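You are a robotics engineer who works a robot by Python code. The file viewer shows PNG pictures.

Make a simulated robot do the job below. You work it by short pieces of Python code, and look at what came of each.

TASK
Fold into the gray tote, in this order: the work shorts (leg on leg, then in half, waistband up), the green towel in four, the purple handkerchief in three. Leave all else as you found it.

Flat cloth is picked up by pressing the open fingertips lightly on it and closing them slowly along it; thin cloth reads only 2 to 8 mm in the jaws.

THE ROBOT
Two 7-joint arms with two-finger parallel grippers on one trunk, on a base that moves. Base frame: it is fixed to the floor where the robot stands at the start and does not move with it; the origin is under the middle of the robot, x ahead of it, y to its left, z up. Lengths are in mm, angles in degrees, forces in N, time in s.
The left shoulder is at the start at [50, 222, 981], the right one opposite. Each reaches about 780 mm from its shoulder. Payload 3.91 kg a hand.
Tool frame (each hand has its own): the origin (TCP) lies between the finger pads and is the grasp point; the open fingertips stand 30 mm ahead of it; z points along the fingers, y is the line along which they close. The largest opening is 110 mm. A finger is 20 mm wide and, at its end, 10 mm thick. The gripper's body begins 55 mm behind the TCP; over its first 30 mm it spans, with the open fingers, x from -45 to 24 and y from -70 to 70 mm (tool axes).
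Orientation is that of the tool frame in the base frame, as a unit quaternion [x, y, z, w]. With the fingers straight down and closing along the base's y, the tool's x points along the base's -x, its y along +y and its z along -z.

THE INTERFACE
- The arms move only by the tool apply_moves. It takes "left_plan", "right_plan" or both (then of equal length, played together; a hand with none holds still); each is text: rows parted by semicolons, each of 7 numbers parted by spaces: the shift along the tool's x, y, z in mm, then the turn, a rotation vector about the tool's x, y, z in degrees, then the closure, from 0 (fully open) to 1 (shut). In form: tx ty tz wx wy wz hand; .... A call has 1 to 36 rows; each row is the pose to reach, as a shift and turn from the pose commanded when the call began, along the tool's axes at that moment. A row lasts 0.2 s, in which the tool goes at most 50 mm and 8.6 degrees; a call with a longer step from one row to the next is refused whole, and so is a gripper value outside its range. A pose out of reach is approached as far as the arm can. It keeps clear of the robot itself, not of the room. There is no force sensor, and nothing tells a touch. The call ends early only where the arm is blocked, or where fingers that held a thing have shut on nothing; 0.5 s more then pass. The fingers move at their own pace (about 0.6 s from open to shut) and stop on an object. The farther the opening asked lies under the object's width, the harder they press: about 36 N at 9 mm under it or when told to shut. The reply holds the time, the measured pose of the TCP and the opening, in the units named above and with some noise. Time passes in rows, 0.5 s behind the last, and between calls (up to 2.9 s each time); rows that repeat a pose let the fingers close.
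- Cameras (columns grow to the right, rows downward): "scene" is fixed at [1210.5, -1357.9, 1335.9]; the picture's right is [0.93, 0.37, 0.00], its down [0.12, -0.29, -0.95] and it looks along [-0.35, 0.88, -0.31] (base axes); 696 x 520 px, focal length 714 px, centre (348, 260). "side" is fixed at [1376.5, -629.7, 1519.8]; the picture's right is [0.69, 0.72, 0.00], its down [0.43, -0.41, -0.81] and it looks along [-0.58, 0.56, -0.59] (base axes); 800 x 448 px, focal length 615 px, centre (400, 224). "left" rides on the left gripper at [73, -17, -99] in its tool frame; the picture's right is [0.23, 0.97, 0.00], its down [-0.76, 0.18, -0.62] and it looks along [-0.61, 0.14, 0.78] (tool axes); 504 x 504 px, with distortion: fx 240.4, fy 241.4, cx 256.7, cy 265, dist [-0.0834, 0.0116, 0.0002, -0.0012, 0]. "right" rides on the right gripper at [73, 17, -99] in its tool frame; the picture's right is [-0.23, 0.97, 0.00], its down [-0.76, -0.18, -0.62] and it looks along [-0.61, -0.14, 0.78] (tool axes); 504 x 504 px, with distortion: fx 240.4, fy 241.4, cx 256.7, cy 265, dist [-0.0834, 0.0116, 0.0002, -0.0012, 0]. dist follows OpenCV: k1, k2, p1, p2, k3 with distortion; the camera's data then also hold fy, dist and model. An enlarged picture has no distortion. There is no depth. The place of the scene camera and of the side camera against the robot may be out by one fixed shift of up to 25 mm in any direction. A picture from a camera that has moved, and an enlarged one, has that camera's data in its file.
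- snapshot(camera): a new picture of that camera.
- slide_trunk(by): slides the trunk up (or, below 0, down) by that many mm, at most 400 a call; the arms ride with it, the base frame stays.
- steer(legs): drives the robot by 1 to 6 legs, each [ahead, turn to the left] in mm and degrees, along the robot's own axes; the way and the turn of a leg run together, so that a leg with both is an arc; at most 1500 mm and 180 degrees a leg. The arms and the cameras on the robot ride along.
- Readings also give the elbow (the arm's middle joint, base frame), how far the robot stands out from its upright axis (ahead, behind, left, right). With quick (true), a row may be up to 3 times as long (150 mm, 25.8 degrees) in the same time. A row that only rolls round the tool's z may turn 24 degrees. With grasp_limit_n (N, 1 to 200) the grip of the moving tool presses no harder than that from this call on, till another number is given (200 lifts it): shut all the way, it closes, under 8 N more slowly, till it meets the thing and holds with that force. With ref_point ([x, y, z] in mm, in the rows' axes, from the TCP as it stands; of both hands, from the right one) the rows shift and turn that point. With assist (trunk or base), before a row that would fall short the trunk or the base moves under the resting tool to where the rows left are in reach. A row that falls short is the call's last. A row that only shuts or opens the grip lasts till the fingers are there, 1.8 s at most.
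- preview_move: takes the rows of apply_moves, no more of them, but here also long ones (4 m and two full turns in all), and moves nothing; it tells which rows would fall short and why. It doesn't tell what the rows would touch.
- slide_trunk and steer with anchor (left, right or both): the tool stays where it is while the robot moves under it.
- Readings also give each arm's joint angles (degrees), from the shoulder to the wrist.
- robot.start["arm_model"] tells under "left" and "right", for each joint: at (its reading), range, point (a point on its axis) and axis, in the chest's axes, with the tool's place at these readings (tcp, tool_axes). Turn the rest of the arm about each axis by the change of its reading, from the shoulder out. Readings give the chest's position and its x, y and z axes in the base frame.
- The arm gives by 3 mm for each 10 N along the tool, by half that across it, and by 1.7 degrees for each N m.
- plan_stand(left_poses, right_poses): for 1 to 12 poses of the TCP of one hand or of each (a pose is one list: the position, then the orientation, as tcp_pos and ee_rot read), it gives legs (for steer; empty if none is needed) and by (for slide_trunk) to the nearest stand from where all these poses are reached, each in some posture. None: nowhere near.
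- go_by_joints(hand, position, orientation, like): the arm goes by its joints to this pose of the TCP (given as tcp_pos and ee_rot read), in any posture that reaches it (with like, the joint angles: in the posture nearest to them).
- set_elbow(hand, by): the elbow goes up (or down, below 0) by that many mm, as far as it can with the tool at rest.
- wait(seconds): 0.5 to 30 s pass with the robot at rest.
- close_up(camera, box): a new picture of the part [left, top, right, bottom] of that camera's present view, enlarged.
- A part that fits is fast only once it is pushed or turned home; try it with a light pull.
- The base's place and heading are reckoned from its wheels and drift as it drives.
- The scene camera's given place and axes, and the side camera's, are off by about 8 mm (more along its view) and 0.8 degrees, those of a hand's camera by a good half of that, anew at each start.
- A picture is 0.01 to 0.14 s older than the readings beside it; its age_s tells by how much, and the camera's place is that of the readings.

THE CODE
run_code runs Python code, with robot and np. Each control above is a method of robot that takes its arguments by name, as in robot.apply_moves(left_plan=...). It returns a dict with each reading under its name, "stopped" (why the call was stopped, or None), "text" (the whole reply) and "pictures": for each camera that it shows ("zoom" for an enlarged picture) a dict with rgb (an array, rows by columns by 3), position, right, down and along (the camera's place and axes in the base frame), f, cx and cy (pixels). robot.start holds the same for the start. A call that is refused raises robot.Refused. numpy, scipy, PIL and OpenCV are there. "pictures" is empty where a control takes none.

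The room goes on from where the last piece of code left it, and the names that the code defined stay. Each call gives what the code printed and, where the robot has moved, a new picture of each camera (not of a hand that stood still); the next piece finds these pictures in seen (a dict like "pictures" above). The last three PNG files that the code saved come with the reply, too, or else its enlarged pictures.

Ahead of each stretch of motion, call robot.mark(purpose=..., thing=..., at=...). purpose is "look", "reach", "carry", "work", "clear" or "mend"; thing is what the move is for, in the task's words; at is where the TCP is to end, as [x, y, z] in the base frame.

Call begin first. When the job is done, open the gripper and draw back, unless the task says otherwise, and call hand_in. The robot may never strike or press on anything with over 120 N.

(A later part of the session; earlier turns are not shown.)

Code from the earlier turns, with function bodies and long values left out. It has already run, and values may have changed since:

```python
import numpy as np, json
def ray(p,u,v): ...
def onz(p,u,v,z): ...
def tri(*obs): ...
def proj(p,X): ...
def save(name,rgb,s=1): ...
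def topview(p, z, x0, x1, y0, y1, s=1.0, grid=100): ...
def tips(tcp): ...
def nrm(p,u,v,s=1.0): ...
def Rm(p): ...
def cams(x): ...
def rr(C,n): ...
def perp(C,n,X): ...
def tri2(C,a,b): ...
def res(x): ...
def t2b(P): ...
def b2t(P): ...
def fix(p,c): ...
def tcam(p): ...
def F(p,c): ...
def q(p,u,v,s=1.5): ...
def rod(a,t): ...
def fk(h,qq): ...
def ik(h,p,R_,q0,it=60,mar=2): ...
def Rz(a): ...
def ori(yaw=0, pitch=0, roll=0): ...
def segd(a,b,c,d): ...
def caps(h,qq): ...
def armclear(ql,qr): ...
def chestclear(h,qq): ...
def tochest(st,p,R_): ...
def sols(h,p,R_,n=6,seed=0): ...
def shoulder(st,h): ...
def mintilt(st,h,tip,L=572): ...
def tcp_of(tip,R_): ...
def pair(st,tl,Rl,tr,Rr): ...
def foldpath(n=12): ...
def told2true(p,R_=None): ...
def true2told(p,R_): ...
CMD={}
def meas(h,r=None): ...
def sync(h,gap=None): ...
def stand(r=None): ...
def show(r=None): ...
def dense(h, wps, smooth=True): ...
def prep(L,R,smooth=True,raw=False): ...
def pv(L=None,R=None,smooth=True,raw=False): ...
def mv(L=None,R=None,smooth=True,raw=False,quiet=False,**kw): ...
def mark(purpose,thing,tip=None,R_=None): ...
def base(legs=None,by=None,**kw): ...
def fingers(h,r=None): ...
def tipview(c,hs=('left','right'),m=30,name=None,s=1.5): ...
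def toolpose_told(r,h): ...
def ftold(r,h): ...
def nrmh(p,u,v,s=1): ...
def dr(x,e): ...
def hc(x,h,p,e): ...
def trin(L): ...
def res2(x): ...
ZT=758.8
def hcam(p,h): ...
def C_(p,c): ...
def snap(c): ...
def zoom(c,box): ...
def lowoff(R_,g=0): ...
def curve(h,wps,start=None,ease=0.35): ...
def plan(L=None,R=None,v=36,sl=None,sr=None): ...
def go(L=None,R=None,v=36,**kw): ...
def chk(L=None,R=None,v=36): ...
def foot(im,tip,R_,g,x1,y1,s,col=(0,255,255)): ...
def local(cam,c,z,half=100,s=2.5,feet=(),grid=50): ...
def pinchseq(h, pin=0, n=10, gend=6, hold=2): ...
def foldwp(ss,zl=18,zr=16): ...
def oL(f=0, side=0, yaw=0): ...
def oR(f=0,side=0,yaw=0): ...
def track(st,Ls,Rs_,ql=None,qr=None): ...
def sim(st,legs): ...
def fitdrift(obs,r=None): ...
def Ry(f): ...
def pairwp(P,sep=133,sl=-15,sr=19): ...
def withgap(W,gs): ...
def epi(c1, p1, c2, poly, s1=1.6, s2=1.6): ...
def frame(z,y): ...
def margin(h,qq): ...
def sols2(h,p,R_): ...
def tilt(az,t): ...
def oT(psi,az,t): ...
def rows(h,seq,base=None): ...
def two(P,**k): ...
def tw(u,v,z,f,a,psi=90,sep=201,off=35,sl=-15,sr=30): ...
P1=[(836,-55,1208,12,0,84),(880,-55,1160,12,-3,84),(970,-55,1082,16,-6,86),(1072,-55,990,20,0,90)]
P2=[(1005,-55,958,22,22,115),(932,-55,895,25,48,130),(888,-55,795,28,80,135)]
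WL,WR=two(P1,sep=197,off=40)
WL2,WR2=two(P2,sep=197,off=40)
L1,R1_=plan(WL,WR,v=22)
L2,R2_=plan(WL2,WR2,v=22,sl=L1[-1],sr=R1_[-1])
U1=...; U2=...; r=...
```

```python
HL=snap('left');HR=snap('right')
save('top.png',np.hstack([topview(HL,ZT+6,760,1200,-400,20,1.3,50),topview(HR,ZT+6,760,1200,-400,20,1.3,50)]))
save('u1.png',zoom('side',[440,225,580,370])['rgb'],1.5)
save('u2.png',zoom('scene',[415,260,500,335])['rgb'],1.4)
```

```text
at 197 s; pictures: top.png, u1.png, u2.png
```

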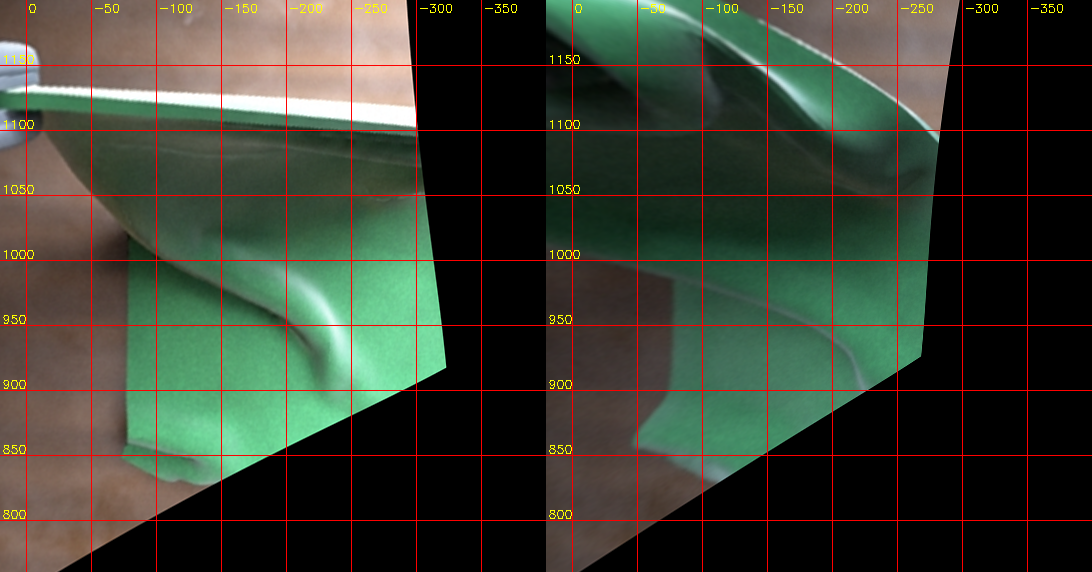

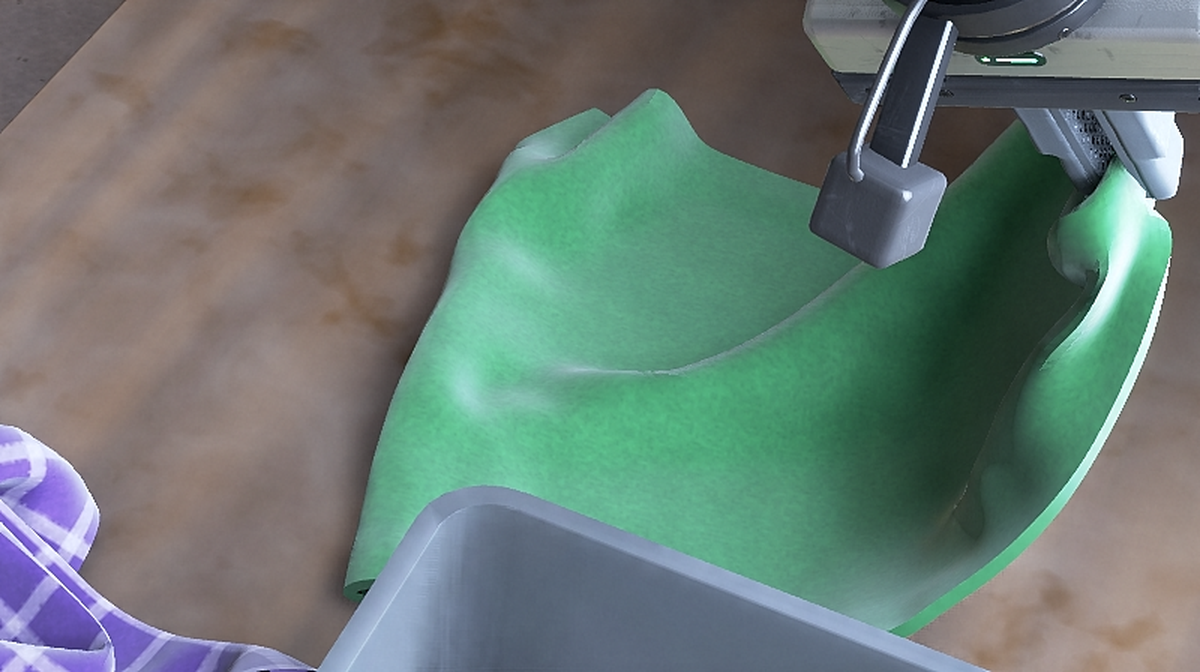

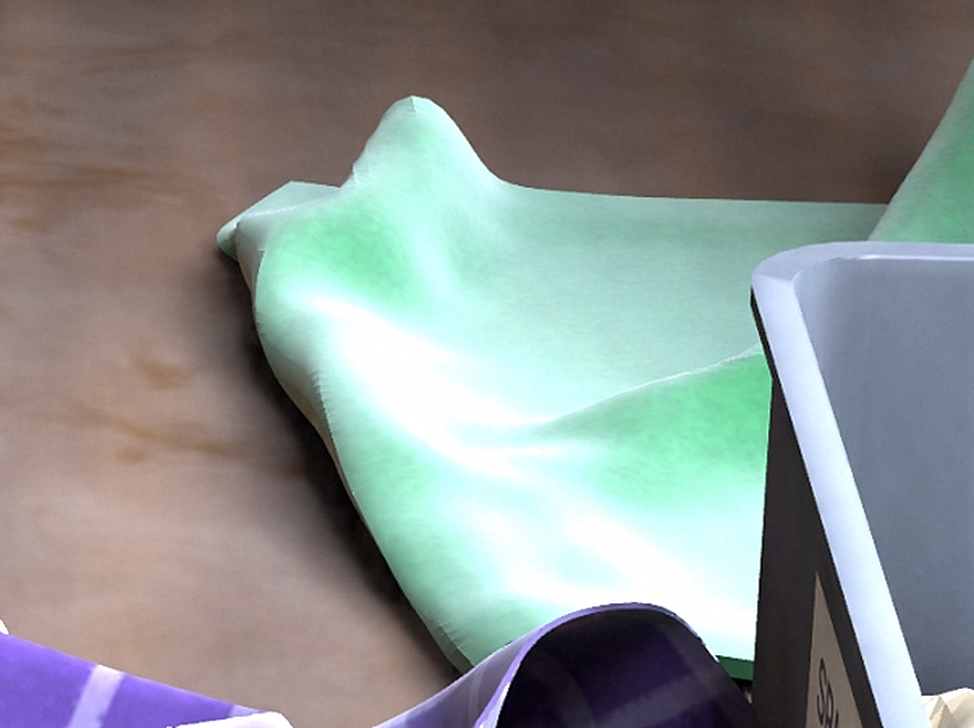

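```python
WL,WR=two([(990,-48,1085,16,-5,86),(900,-35,1165,13,-2,84),(845,-26,1222,12,0,82)],sep=197,off=40)
r=chk(WL,WR,v=20)
if 'short' not in r['text']:
    mark('mend','green towel',WL[-1][0],WL[-1][1])
    r=go(WL,WR,v=20)
    U2=zoom('scene',[380,130,560,340]);U1=zoom('side',[400,100,660,360])
    save('u2.png',U2['rgb'],1.5);save('u1.png',U1['rgb'],1.5)
```

```text
left max step [22.9  0.7] rows 17
right max step [22.9  1.2] rows 17
every row is in reach
t 200.6 stopped None stand (np.float64(530.3), np.float64(-401.5), np.float64(-0.0), 204.4)
  left tip [ 845.8  -26.5 1221.6] dev [ 0.8 -0.5 -0.4] ang 0.5 gap 3.4 q [145, 84, -98, 104, -60, 115, -58] elbow [ 612.  114. 1226.]
  right tip [ 845.  -222.3 1183.4] dev [-0.   0.7  1.4] ang 0.6 gap 7.4 q [158, -3, -117, 99, -19, 36, 164] elbow [ 700. -589. 1455.]
at 201 s; pictures: scene, right, left, side, u2.png, u1.png
```

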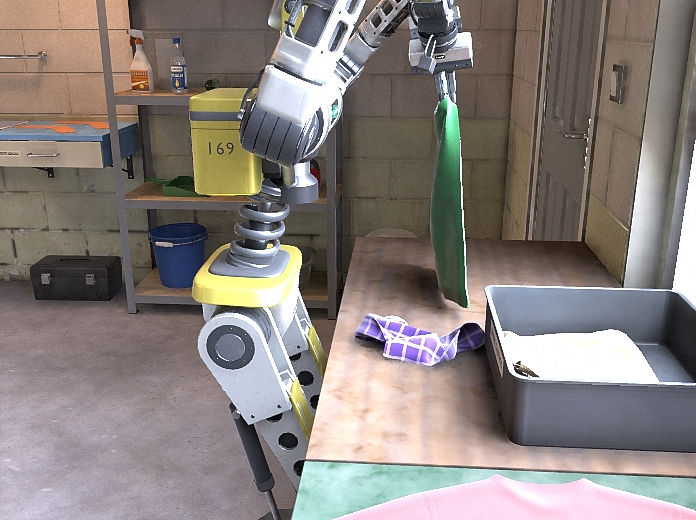

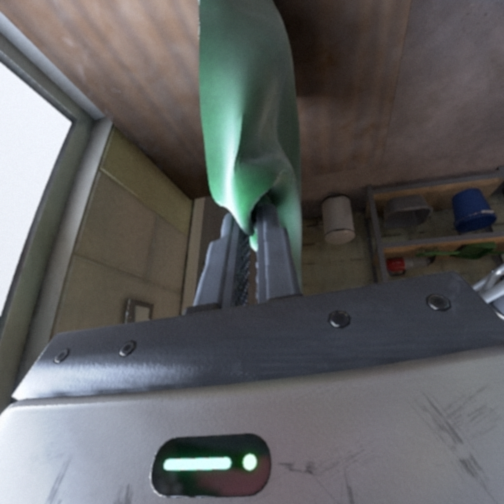

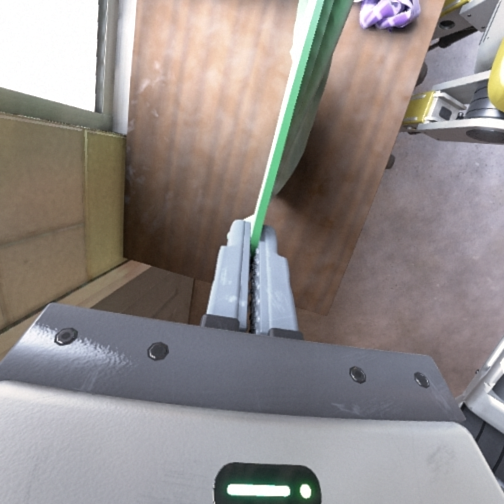

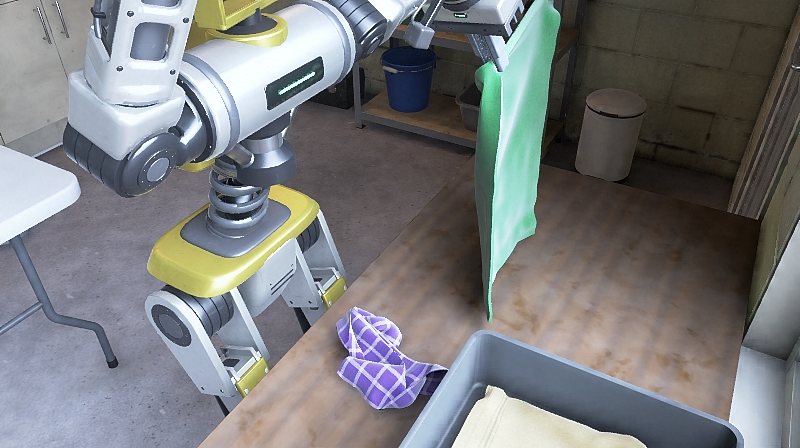

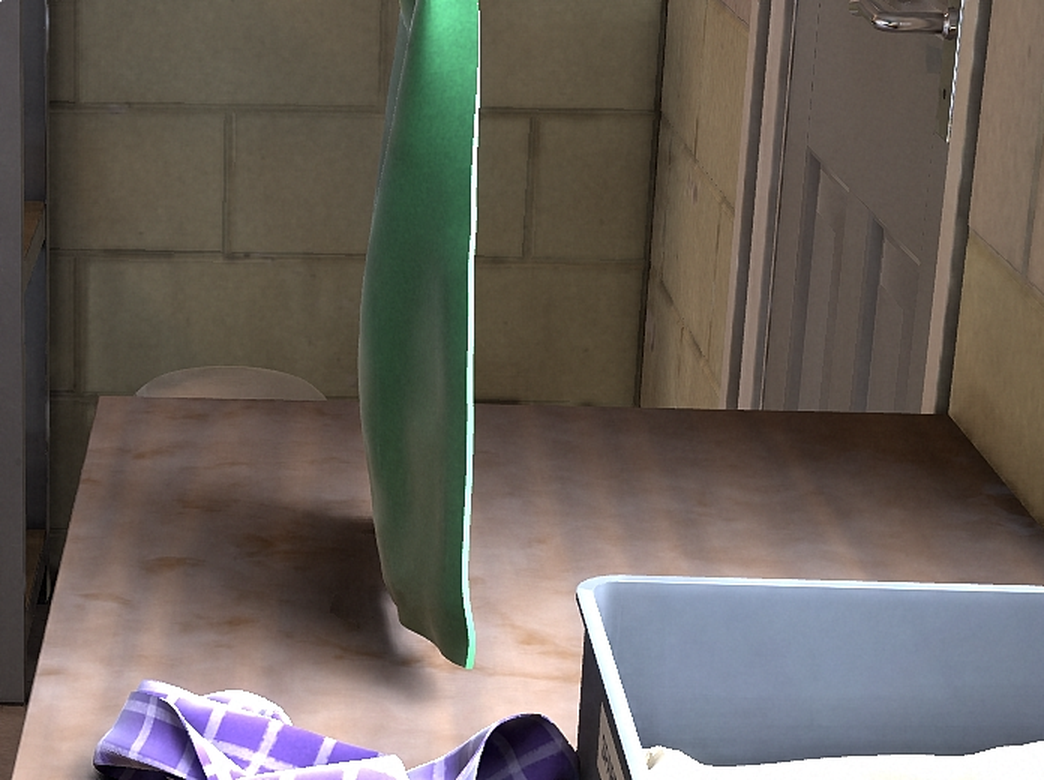

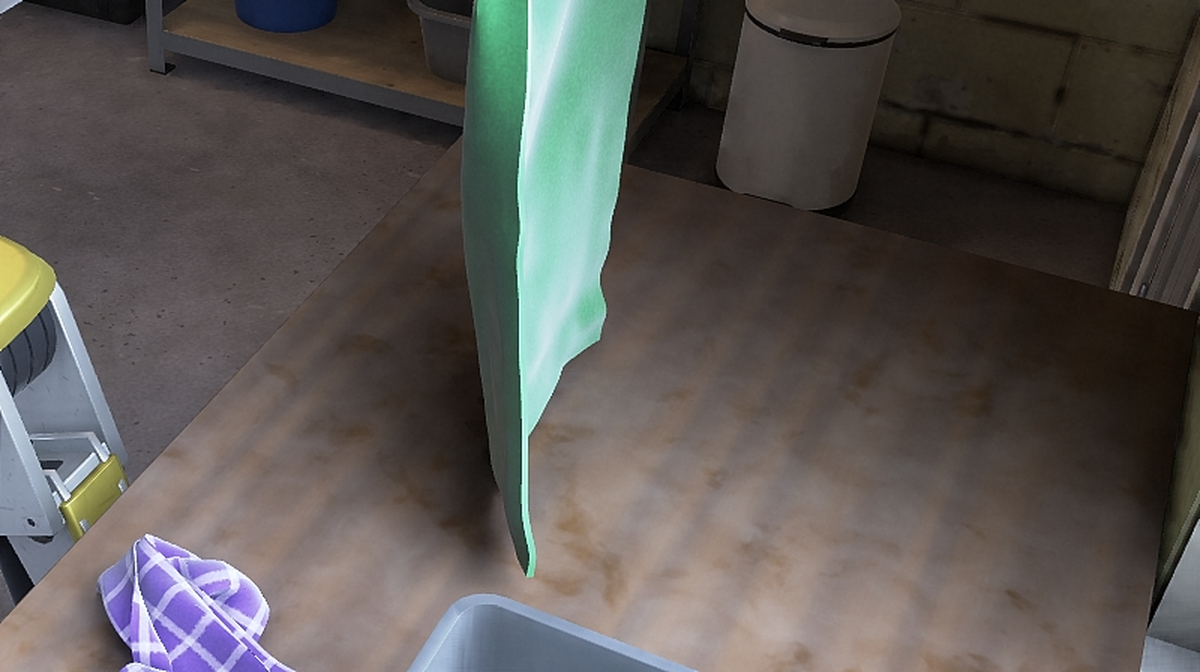

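```python
import inspect
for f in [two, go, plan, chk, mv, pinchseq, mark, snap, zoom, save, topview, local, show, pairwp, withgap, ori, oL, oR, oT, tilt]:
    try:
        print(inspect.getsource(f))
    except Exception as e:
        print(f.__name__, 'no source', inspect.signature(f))
show()
print(CMD)
for c in ['scene','side','left','right']:
    p=snap(c)
save('a_side', snap('side')['rgb'], 1.5)
save('a_scene', snap('scene')['rgb'], 1.5)
```

```text
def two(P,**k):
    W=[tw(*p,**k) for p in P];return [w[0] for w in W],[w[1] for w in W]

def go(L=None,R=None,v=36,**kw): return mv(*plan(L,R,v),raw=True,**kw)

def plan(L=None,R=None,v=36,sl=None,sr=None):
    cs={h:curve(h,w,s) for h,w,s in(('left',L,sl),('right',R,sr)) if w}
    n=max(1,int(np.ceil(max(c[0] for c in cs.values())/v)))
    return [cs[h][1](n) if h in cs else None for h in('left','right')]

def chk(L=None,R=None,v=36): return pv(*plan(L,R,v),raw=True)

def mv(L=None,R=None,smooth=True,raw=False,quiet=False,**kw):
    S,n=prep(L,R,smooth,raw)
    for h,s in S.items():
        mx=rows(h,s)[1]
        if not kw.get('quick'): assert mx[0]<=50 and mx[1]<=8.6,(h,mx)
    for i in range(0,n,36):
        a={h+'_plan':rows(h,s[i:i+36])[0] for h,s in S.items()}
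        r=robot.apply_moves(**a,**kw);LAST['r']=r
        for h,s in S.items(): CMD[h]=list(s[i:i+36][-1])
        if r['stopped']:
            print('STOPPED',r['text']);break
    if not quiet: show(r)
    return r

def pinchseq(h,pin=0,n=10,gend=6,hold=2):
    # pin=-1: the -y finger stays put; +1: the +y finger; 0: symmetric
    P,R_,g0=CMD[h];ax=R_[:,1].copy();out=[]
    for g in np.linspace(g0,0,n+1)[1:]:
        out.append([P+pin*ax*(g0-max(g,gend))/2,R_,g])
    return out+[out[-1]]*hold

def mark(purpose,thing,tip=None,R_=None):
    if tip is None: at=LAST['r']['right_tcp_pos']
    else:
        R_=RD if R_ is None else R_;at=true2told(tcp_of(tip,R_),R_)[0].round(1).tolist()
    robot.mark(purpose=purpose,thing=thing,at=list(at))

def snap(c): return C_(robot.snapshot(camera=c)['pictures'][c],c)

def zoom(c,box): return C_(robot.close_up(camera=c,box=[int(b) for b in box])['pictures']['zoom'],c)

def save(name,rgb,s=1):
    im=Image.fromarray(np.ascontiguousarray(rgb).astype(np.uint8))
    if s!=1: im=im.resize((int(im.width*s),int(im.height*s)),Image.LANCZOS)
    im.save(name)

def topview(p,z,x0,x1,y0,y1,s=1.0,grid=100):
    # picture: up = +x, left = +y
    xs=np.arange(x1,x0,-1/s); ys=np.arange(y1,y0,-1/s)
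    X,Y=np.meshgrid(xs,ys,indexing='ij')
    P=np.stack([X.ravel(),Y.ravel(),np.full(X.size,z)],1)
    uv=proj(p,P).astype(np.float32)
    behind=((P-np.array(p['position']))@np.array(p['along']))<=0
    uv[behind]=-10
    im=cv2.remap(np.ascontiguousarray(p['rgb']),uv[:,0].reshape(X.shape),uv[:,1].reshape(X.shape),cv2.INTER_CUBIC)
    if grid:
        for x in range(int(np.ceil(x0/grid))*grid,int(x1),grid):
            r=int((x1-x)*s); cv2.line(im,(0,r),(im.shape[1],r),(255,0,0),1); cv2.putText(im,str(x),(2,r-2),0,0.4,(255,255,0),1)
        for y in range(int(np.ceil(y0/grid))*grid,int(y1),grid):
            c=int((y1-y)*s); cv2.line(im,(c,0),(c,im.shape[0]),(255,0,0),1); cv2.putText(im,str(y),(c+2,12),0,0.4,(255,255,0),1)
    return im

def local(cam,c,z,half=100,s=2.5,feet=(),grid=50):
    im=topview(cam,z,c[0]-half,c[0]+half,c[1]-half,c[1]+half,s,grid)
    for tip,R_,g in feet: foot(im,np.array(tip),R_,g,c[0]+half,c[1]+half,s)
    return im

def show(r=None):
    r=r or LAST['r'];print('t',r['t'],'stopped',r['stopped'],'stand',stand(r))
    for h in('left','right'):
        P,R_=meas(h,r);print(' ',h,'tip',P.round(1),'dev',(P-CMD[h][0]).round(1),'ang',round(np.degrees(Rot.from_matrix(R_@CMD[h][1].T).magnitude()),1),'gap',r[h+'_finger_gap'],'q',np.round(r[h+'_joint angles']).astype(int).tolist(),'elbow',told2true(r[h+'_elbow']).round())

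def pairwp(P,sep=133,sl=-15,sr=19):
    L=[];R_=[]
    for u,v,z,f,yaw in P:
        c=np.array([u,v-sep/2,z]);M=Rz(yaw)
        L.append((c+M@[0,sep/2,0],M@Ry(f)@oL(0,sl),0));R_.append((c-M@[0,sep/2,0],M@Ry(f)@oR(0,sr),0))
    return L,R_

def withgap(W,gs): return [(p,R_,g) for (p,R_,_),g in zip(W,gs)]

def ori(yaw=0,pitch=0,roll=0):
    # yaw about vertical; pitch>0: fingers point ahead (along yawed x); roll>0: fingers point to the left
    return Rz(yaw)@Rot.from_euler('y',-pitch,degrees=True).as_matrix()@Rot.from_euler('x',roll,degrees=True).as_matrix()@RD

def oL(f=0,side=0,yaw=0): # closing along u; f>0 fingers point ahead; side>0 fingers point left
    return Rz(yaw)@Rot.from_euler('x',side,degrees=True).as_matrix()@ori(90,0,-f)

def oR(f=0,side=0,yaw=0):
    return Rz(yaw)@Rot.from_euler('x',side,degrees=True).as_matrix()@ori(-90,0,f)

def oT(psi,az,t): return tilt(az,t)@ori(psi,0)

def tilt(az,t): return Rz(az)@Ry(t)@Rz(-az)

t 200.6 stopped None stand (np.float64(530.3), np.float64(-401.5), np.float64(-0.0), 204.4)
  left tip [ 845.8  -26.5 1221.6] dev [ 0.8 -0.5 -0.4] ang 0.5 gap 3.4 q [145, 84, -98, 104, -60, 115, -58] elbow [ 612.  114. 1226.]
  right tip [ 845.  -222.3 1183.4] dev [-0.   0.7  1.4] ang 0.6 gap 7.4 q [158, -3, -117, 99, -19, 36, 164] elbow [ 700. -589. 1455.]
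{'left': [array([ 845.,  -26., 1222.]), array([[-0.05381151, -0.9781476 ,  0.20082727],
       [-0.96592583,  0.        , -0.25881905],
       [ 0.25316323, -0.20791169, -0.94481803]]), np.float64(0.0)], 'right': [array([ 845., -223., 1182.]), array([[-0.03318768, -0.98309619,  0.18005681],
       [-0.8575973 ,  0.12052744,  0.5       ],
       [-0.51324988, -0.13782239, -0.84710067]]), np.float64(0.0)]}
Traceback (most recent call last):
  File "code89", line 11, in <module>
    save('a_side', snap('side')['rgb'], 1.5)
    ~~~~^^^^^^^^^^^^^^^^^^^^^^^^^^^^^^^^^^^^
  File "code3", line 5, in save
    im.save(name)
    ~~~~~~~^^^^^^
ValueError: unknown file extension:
at 205 s; pictures: none, as the robot has not moved
```

```python
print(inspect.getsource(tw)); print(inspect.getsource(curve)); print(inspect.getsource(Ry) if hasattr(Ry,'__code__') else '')
S=snap('side');Sc=snap('scene');Lc=snap('left');Rc=snap('right')
save('a_side.png', S['rgb'], 1.6)
save('a_scene.png', Sc['rgb'], 1.6)
save('a_hands.png', np.hstack([Lc['rgb'],Rc['rgb']]), 1.4)
```

```text
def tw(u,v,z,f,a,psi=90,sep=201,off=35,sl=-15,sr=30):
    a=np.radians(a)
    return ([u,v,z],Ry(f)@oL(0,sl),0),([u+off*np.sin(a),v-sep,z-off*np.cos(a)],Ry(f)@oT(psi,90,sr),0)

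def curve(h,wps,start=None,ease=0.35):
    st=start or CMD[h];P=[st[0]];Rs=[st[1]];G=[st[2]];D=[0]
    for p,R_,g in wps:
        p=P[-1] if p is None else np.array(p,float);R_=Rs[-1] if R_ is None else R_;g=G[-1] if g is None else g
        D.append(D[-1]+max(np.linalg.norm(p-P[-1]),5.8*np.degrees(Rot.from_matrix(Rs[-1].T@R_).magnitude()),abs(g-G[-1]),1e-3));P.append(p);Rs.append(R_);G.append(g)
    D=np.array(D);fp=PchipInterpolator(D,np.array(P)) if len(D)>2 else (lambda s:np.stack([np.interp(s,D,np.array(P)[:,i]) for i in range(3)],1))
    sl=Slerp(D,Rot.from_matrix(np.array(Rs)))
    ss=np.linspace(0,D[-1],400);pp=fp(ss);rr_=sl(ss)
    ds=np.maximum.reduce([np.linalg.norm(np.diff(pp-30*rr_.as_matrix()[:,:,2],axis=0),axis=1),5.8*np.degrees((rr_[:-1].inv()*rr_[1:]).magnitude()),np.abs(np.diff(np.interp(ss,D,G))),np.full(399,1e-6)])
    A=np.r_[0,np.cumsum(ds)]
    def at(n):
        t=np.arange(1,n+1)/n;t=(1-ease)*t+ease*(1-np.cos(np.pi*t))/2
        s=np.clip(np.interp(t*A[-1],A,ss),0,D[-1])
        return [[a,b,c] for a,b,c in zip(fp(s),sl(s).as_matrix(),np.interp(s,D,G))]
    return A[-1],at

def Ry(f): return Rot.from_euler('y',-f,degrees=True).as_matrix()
at 205 s; pictures: a_side.png, a_scene.png, a_hands.png
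```

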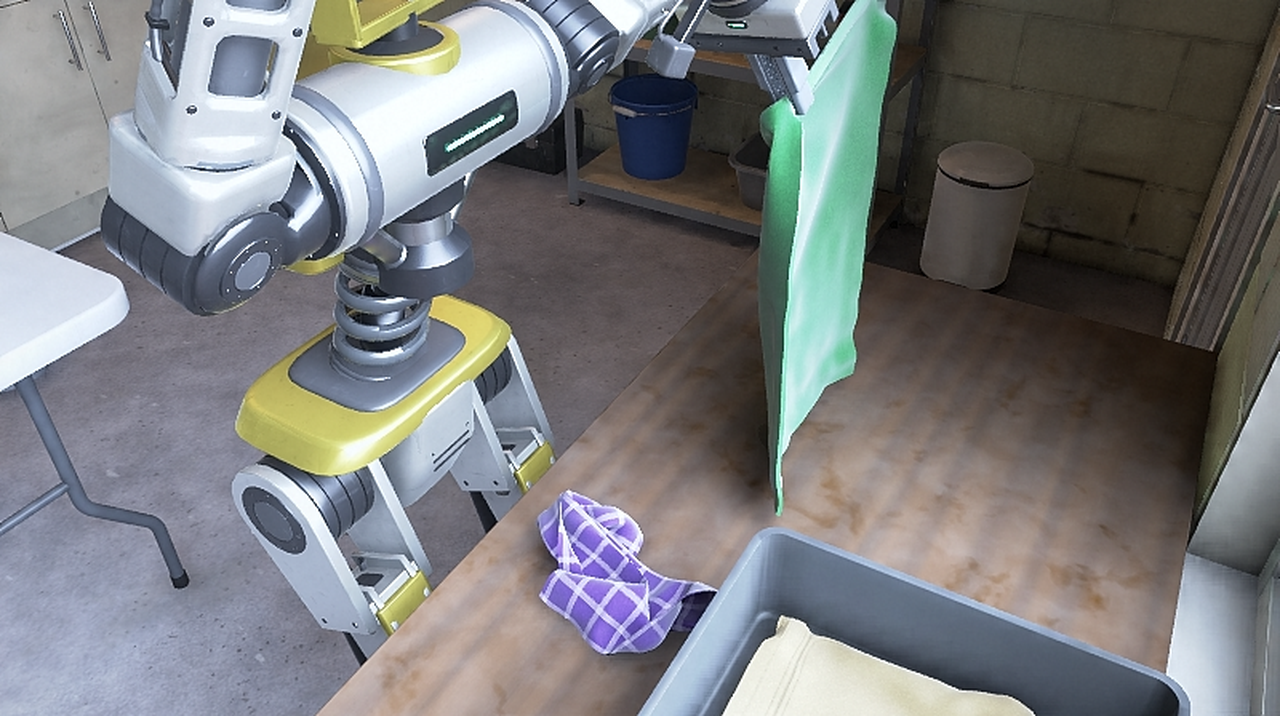

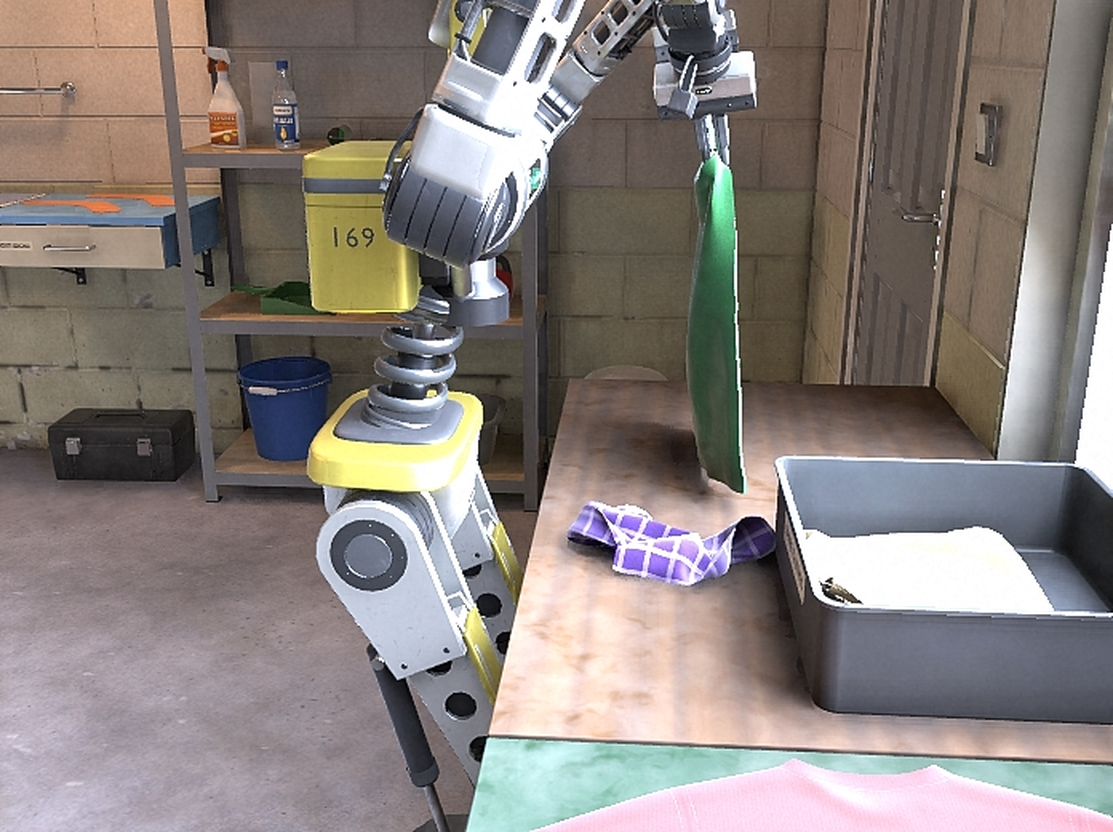

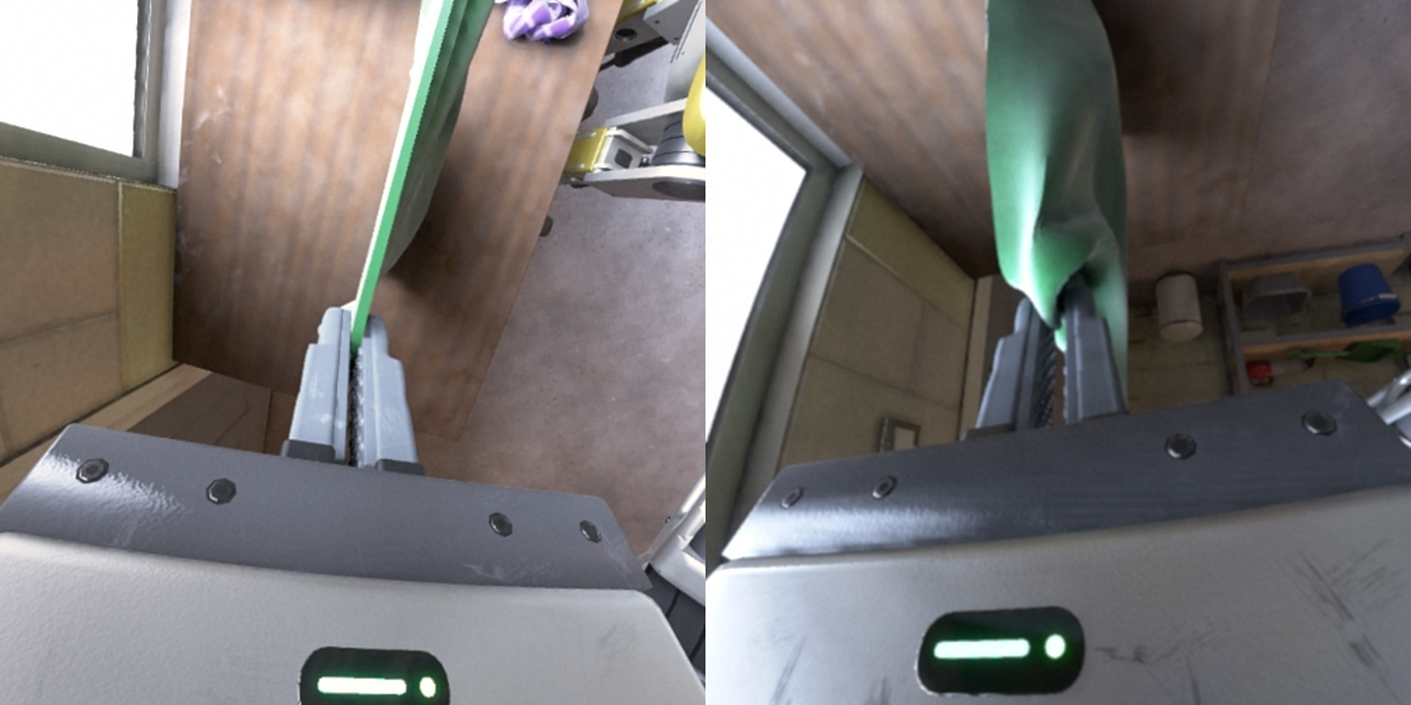

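```python
def handpts(h,tip,R_,g=0):
    tcp=np.array(tip)-30*R_[:,2]
    pts=[]
    for x in(-45,24):
        for y in(-70,0,70):
            for z in(-55,-85,-120): pts.append([x,y,z])
    cy=-17 if h=='left' else 17
    for dx in(-20,22):
        for dy in(-22,22):
            for dz in(-20,15): pts.append([73+dx,cy+dy,-99+dz])
    for x in(-10,10):
        for s in(-1,1):
            pts.append([x,s*(g/2+10),30]);pts.append([x,s*(g/2+18),-10]);pts.append([x,s*(g/2+25),-50])
    for a in np.arange(0,360,45):
        for z in(-150,-200): pts.append([45*np.cos(np.radians(a)),45*np.sin(np.radians(a)),z])
    return tcp+np.array(pts)@R_.T
def boxdist(P,lo,hi):
    d=np.maximum(np.maximum(np.array(lo)-P,P-np.array(hi)),0);return np.linalg.norm(d,axis=1)
WALLS=[((913,-762,759),(921,-393,870)),((1253,-762,759),(1262,-393,870)),((913,-401,759),(1262,-393,870)),((913,-762,759),(1262,-752,870)),((1267,-2000,0),(1400,2000,3000))]
def clear(h,seq):
    best=1e9;zmin=1e9
    for tip,R_,g in seq:
        P=handpts(h,tip,R_,g)
        best=min(best,min(boxdist(P,*w).min() for w in WALLS));zmin=min(zmin,P[:,2].min())
    return round(best,1),round(zmin,1)
P1=[(945,-34,1180,14,0,82),(1010,-44,1140,16,0,84),(1072,-52,1072,18,0,88),(1112,-57,1000,20,3,95)]
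L,R_=two(P1,sep=197,off=39)
r=chk(L,R_,v=44);print(r['text'][:600])
a,b=plan(L,R_,44);print(len(a),[ (x[0].round()).tolist() for x in a]);print(clear('left',a),clear('right',b))
P2=[(1020,-55,958,22,22,115),(947,-55,895,25,48,130),(903,-55,795,28,80,135)]
L2,R2=two(P2,sep=197,off=39)
a2,b2=plan(L2,R2,36,a[-1],b[-1]);print(clear('left',a2),clear('right',b2))
```

```text
left max step [47.7  1.2] rows 9
right max step [47.8  3.6] rows 9
every row is in reach
every row is in reach
9 [[873.0, -28.0, 1212.0], [907.0, -30.0, 1198.0], [946.0, -34.0, 1179.0], [987.0, -40.0, 1157.0], [1024.0, -46.0, 1128.0], [1056.0, -50.0, 1093.0], [1081.0, -53.0, 1059.0], [1099.0, -55.0, 1027.0], [1112.0, -57.0, 1000.0]]
(np.float64(113.3), np.float64(994.1)) (np.float64(107.6), np.float64(952.9))
(np.float64(138.3), np.float64(788.0)) (np.float64(1.9), np.float64(781.6))
at 205 s; pictures: scene, side
```

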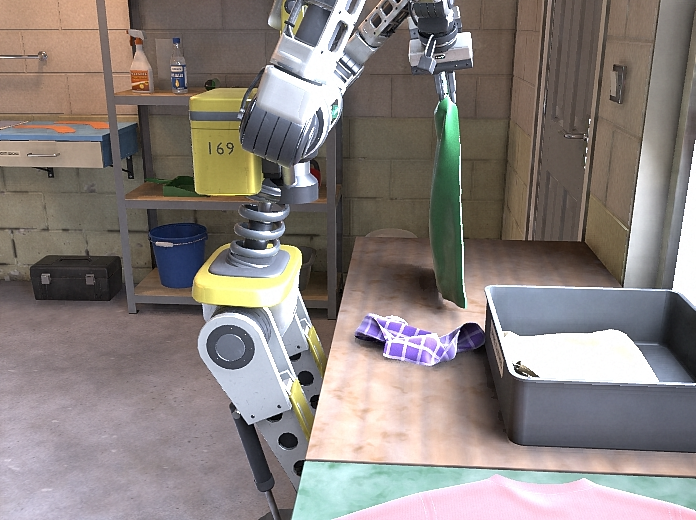

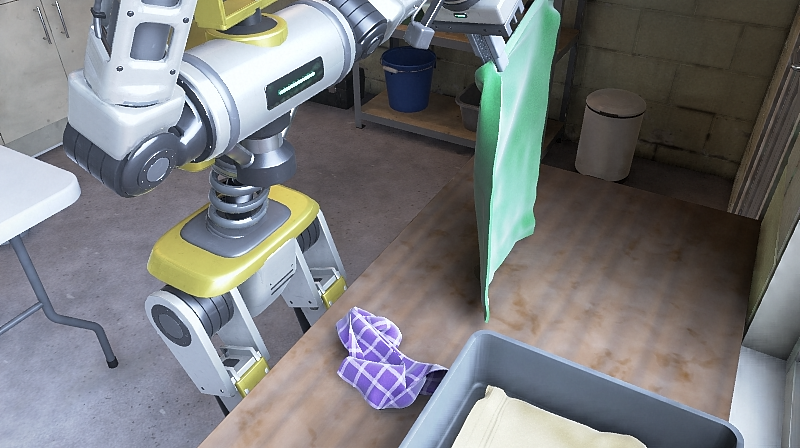

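```python
mark('work','green towel',L[-1][0],L[-1][1])
r=go(L,R_,v=44)
S=snap('side');Sc=snap('scene')
save('b_top.png',topview(S,ZT+3,700,1267,-450,150,1.6,50))
save('b_side.png',zoom('side',[400,80,800,400])['rgb'],1)
save('b_scene.png',zoom('scene',[380,120,680,360])['rgb'],1)
```

```text
t 207.4 stopped None stand (np.float64(530.3), np.float64(-401.5), np.float64(-0.0), 204.8)
  left tip [1112.2  -57.  1000.8] dev [ 0.2 -0.   0.8] ang 0.1 gap 3.4 q [105, 56, -112, 73, -69, 61, -81] elbow [ 758.   56. 1227.]
  right tip [1111.4 -251.8  961.9] dev [-2.6  2.2  0.8] ang 1.0 gap 7.4 q [103, -8, -127, 55, -47, 33, 127] elbow [ 867. -567. 1238.]
at 209 s; pictures: scene, right, left, side, b_top.png, b_side.png, b_scene.png
```

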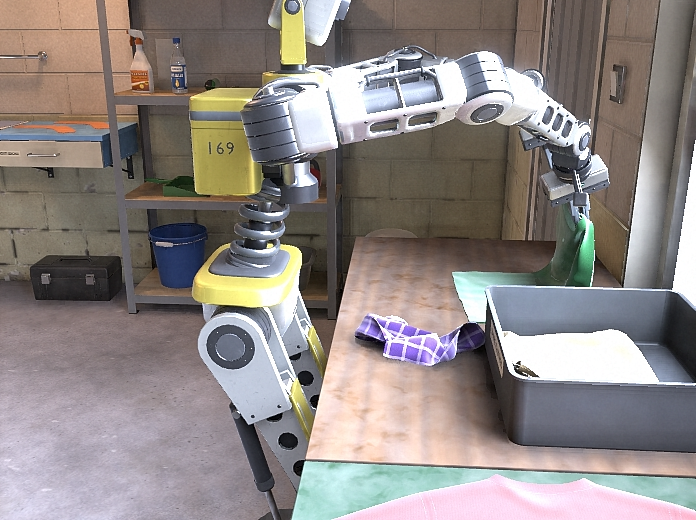

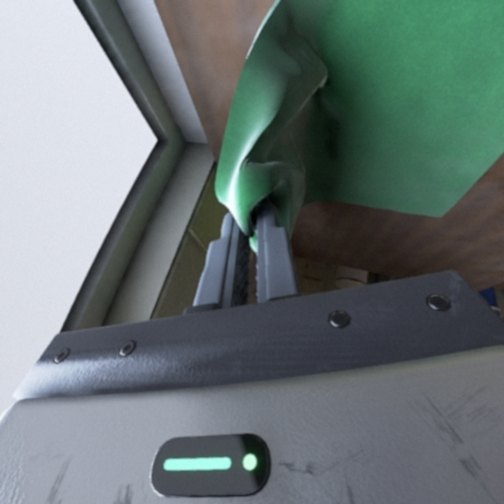

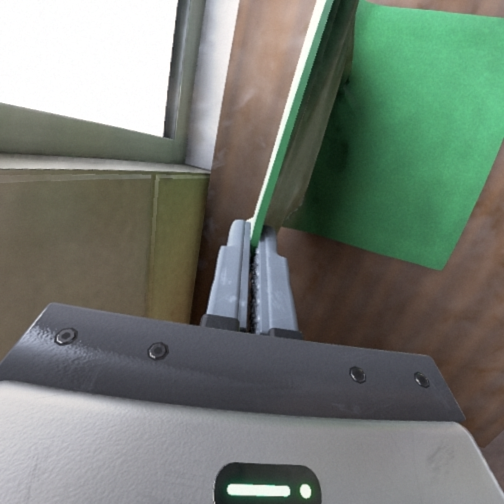

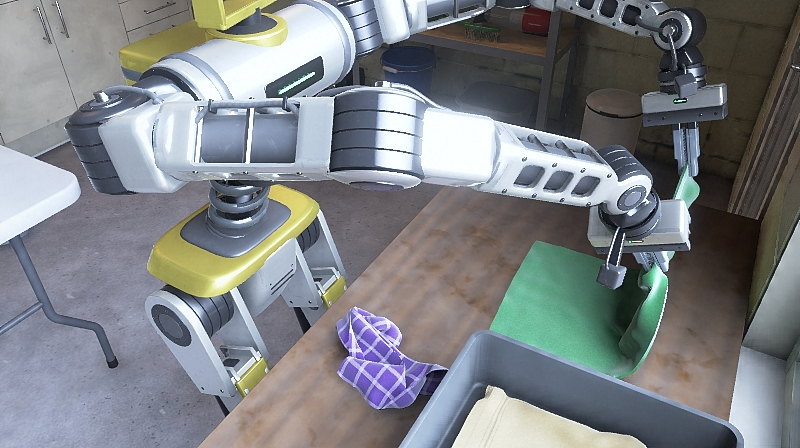

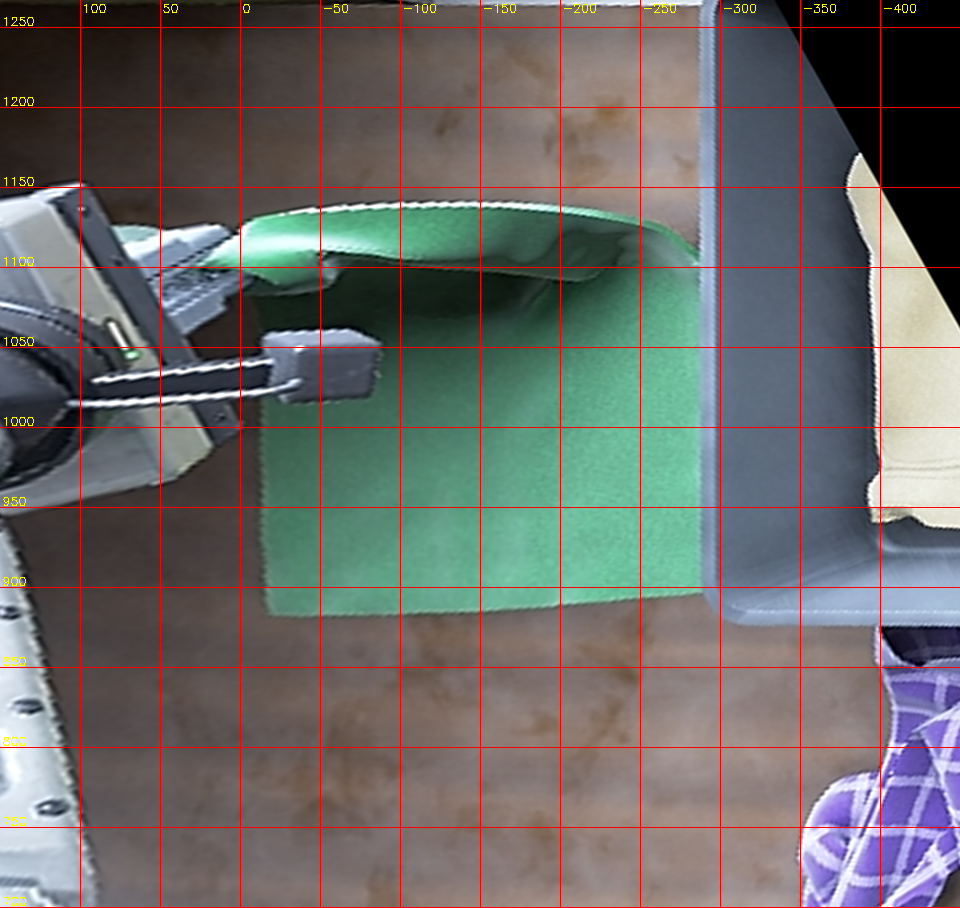

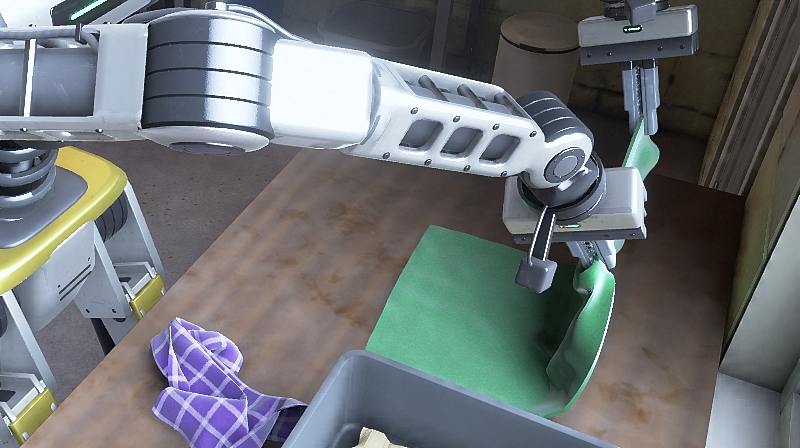

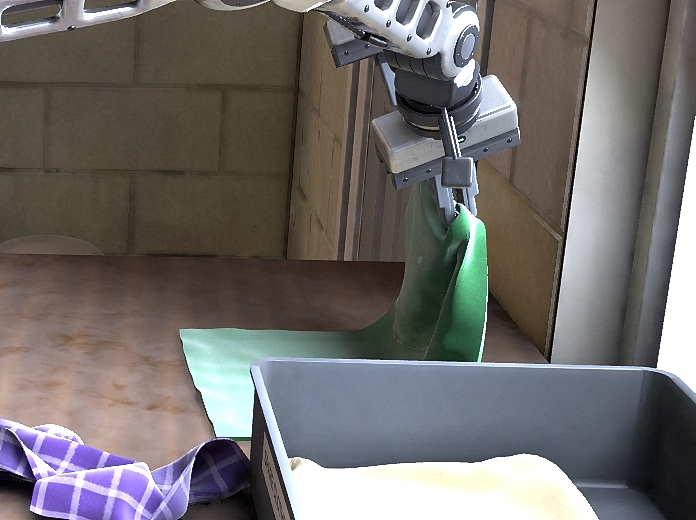

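```python
Lc=snap('left');Rc=snap('right')
save('c_l.png',topview(Lc,ZT+3,820,1200,-380,50,2,50))
save('c_r.png',topview(Rc,ZT+3,820,1200,-380,50,2,50))
save('c_s.png',topview(Sc,ZT+3,820,1200,-380,50,2,50))
```

```text
at 209 s; pictures: c_l.png, c_r.png, c_s.png
```

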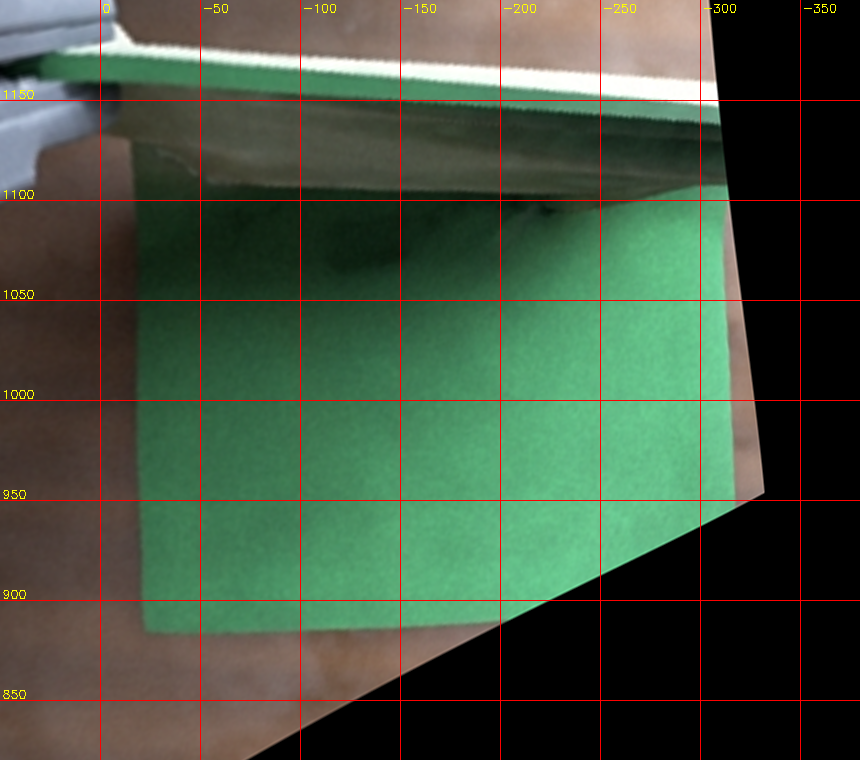

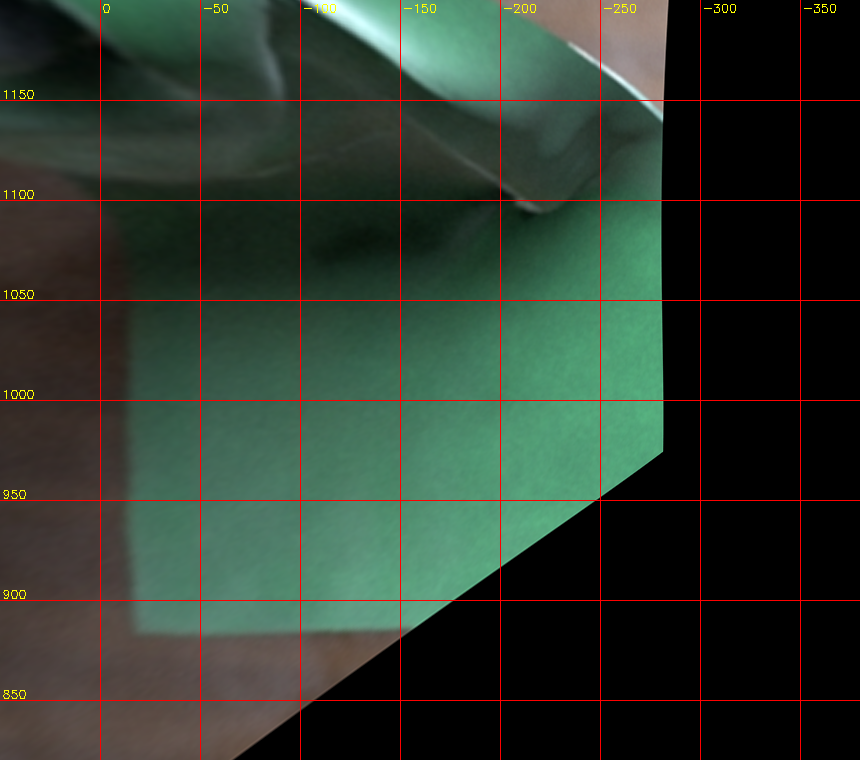

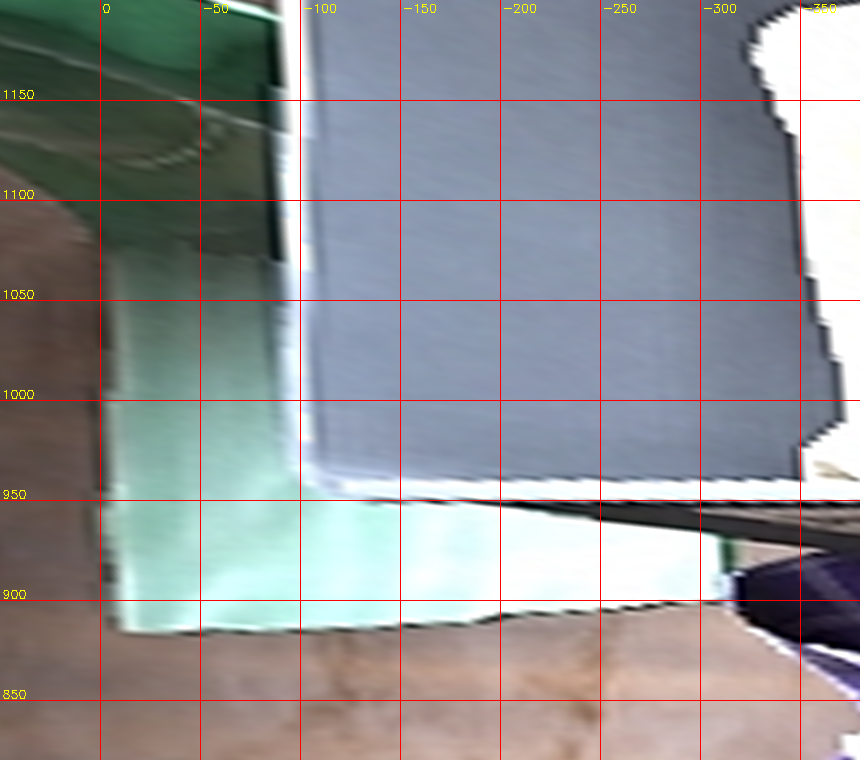

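```python
Z1=zoom('side',[590,150,730,390]);Z2=zoom('scene',[520,170,620,300]);Z3=zoom('right',[170,0,400,280])
save('d1.png',Z1['rgb'],1.5);save('d2.png',Z2['rgb'],1.5);save('d3.png',Z3['rgb'],1.6)
print(Z1['rgb'].shape,Z2['rgb'].shape,Z3['rgb'].shape)
```

```text
(448, 800, 3) (520, 696, 3) (504, 504, 3)
at 209 s; pictures: d1.png, d2.png, d3.png
```

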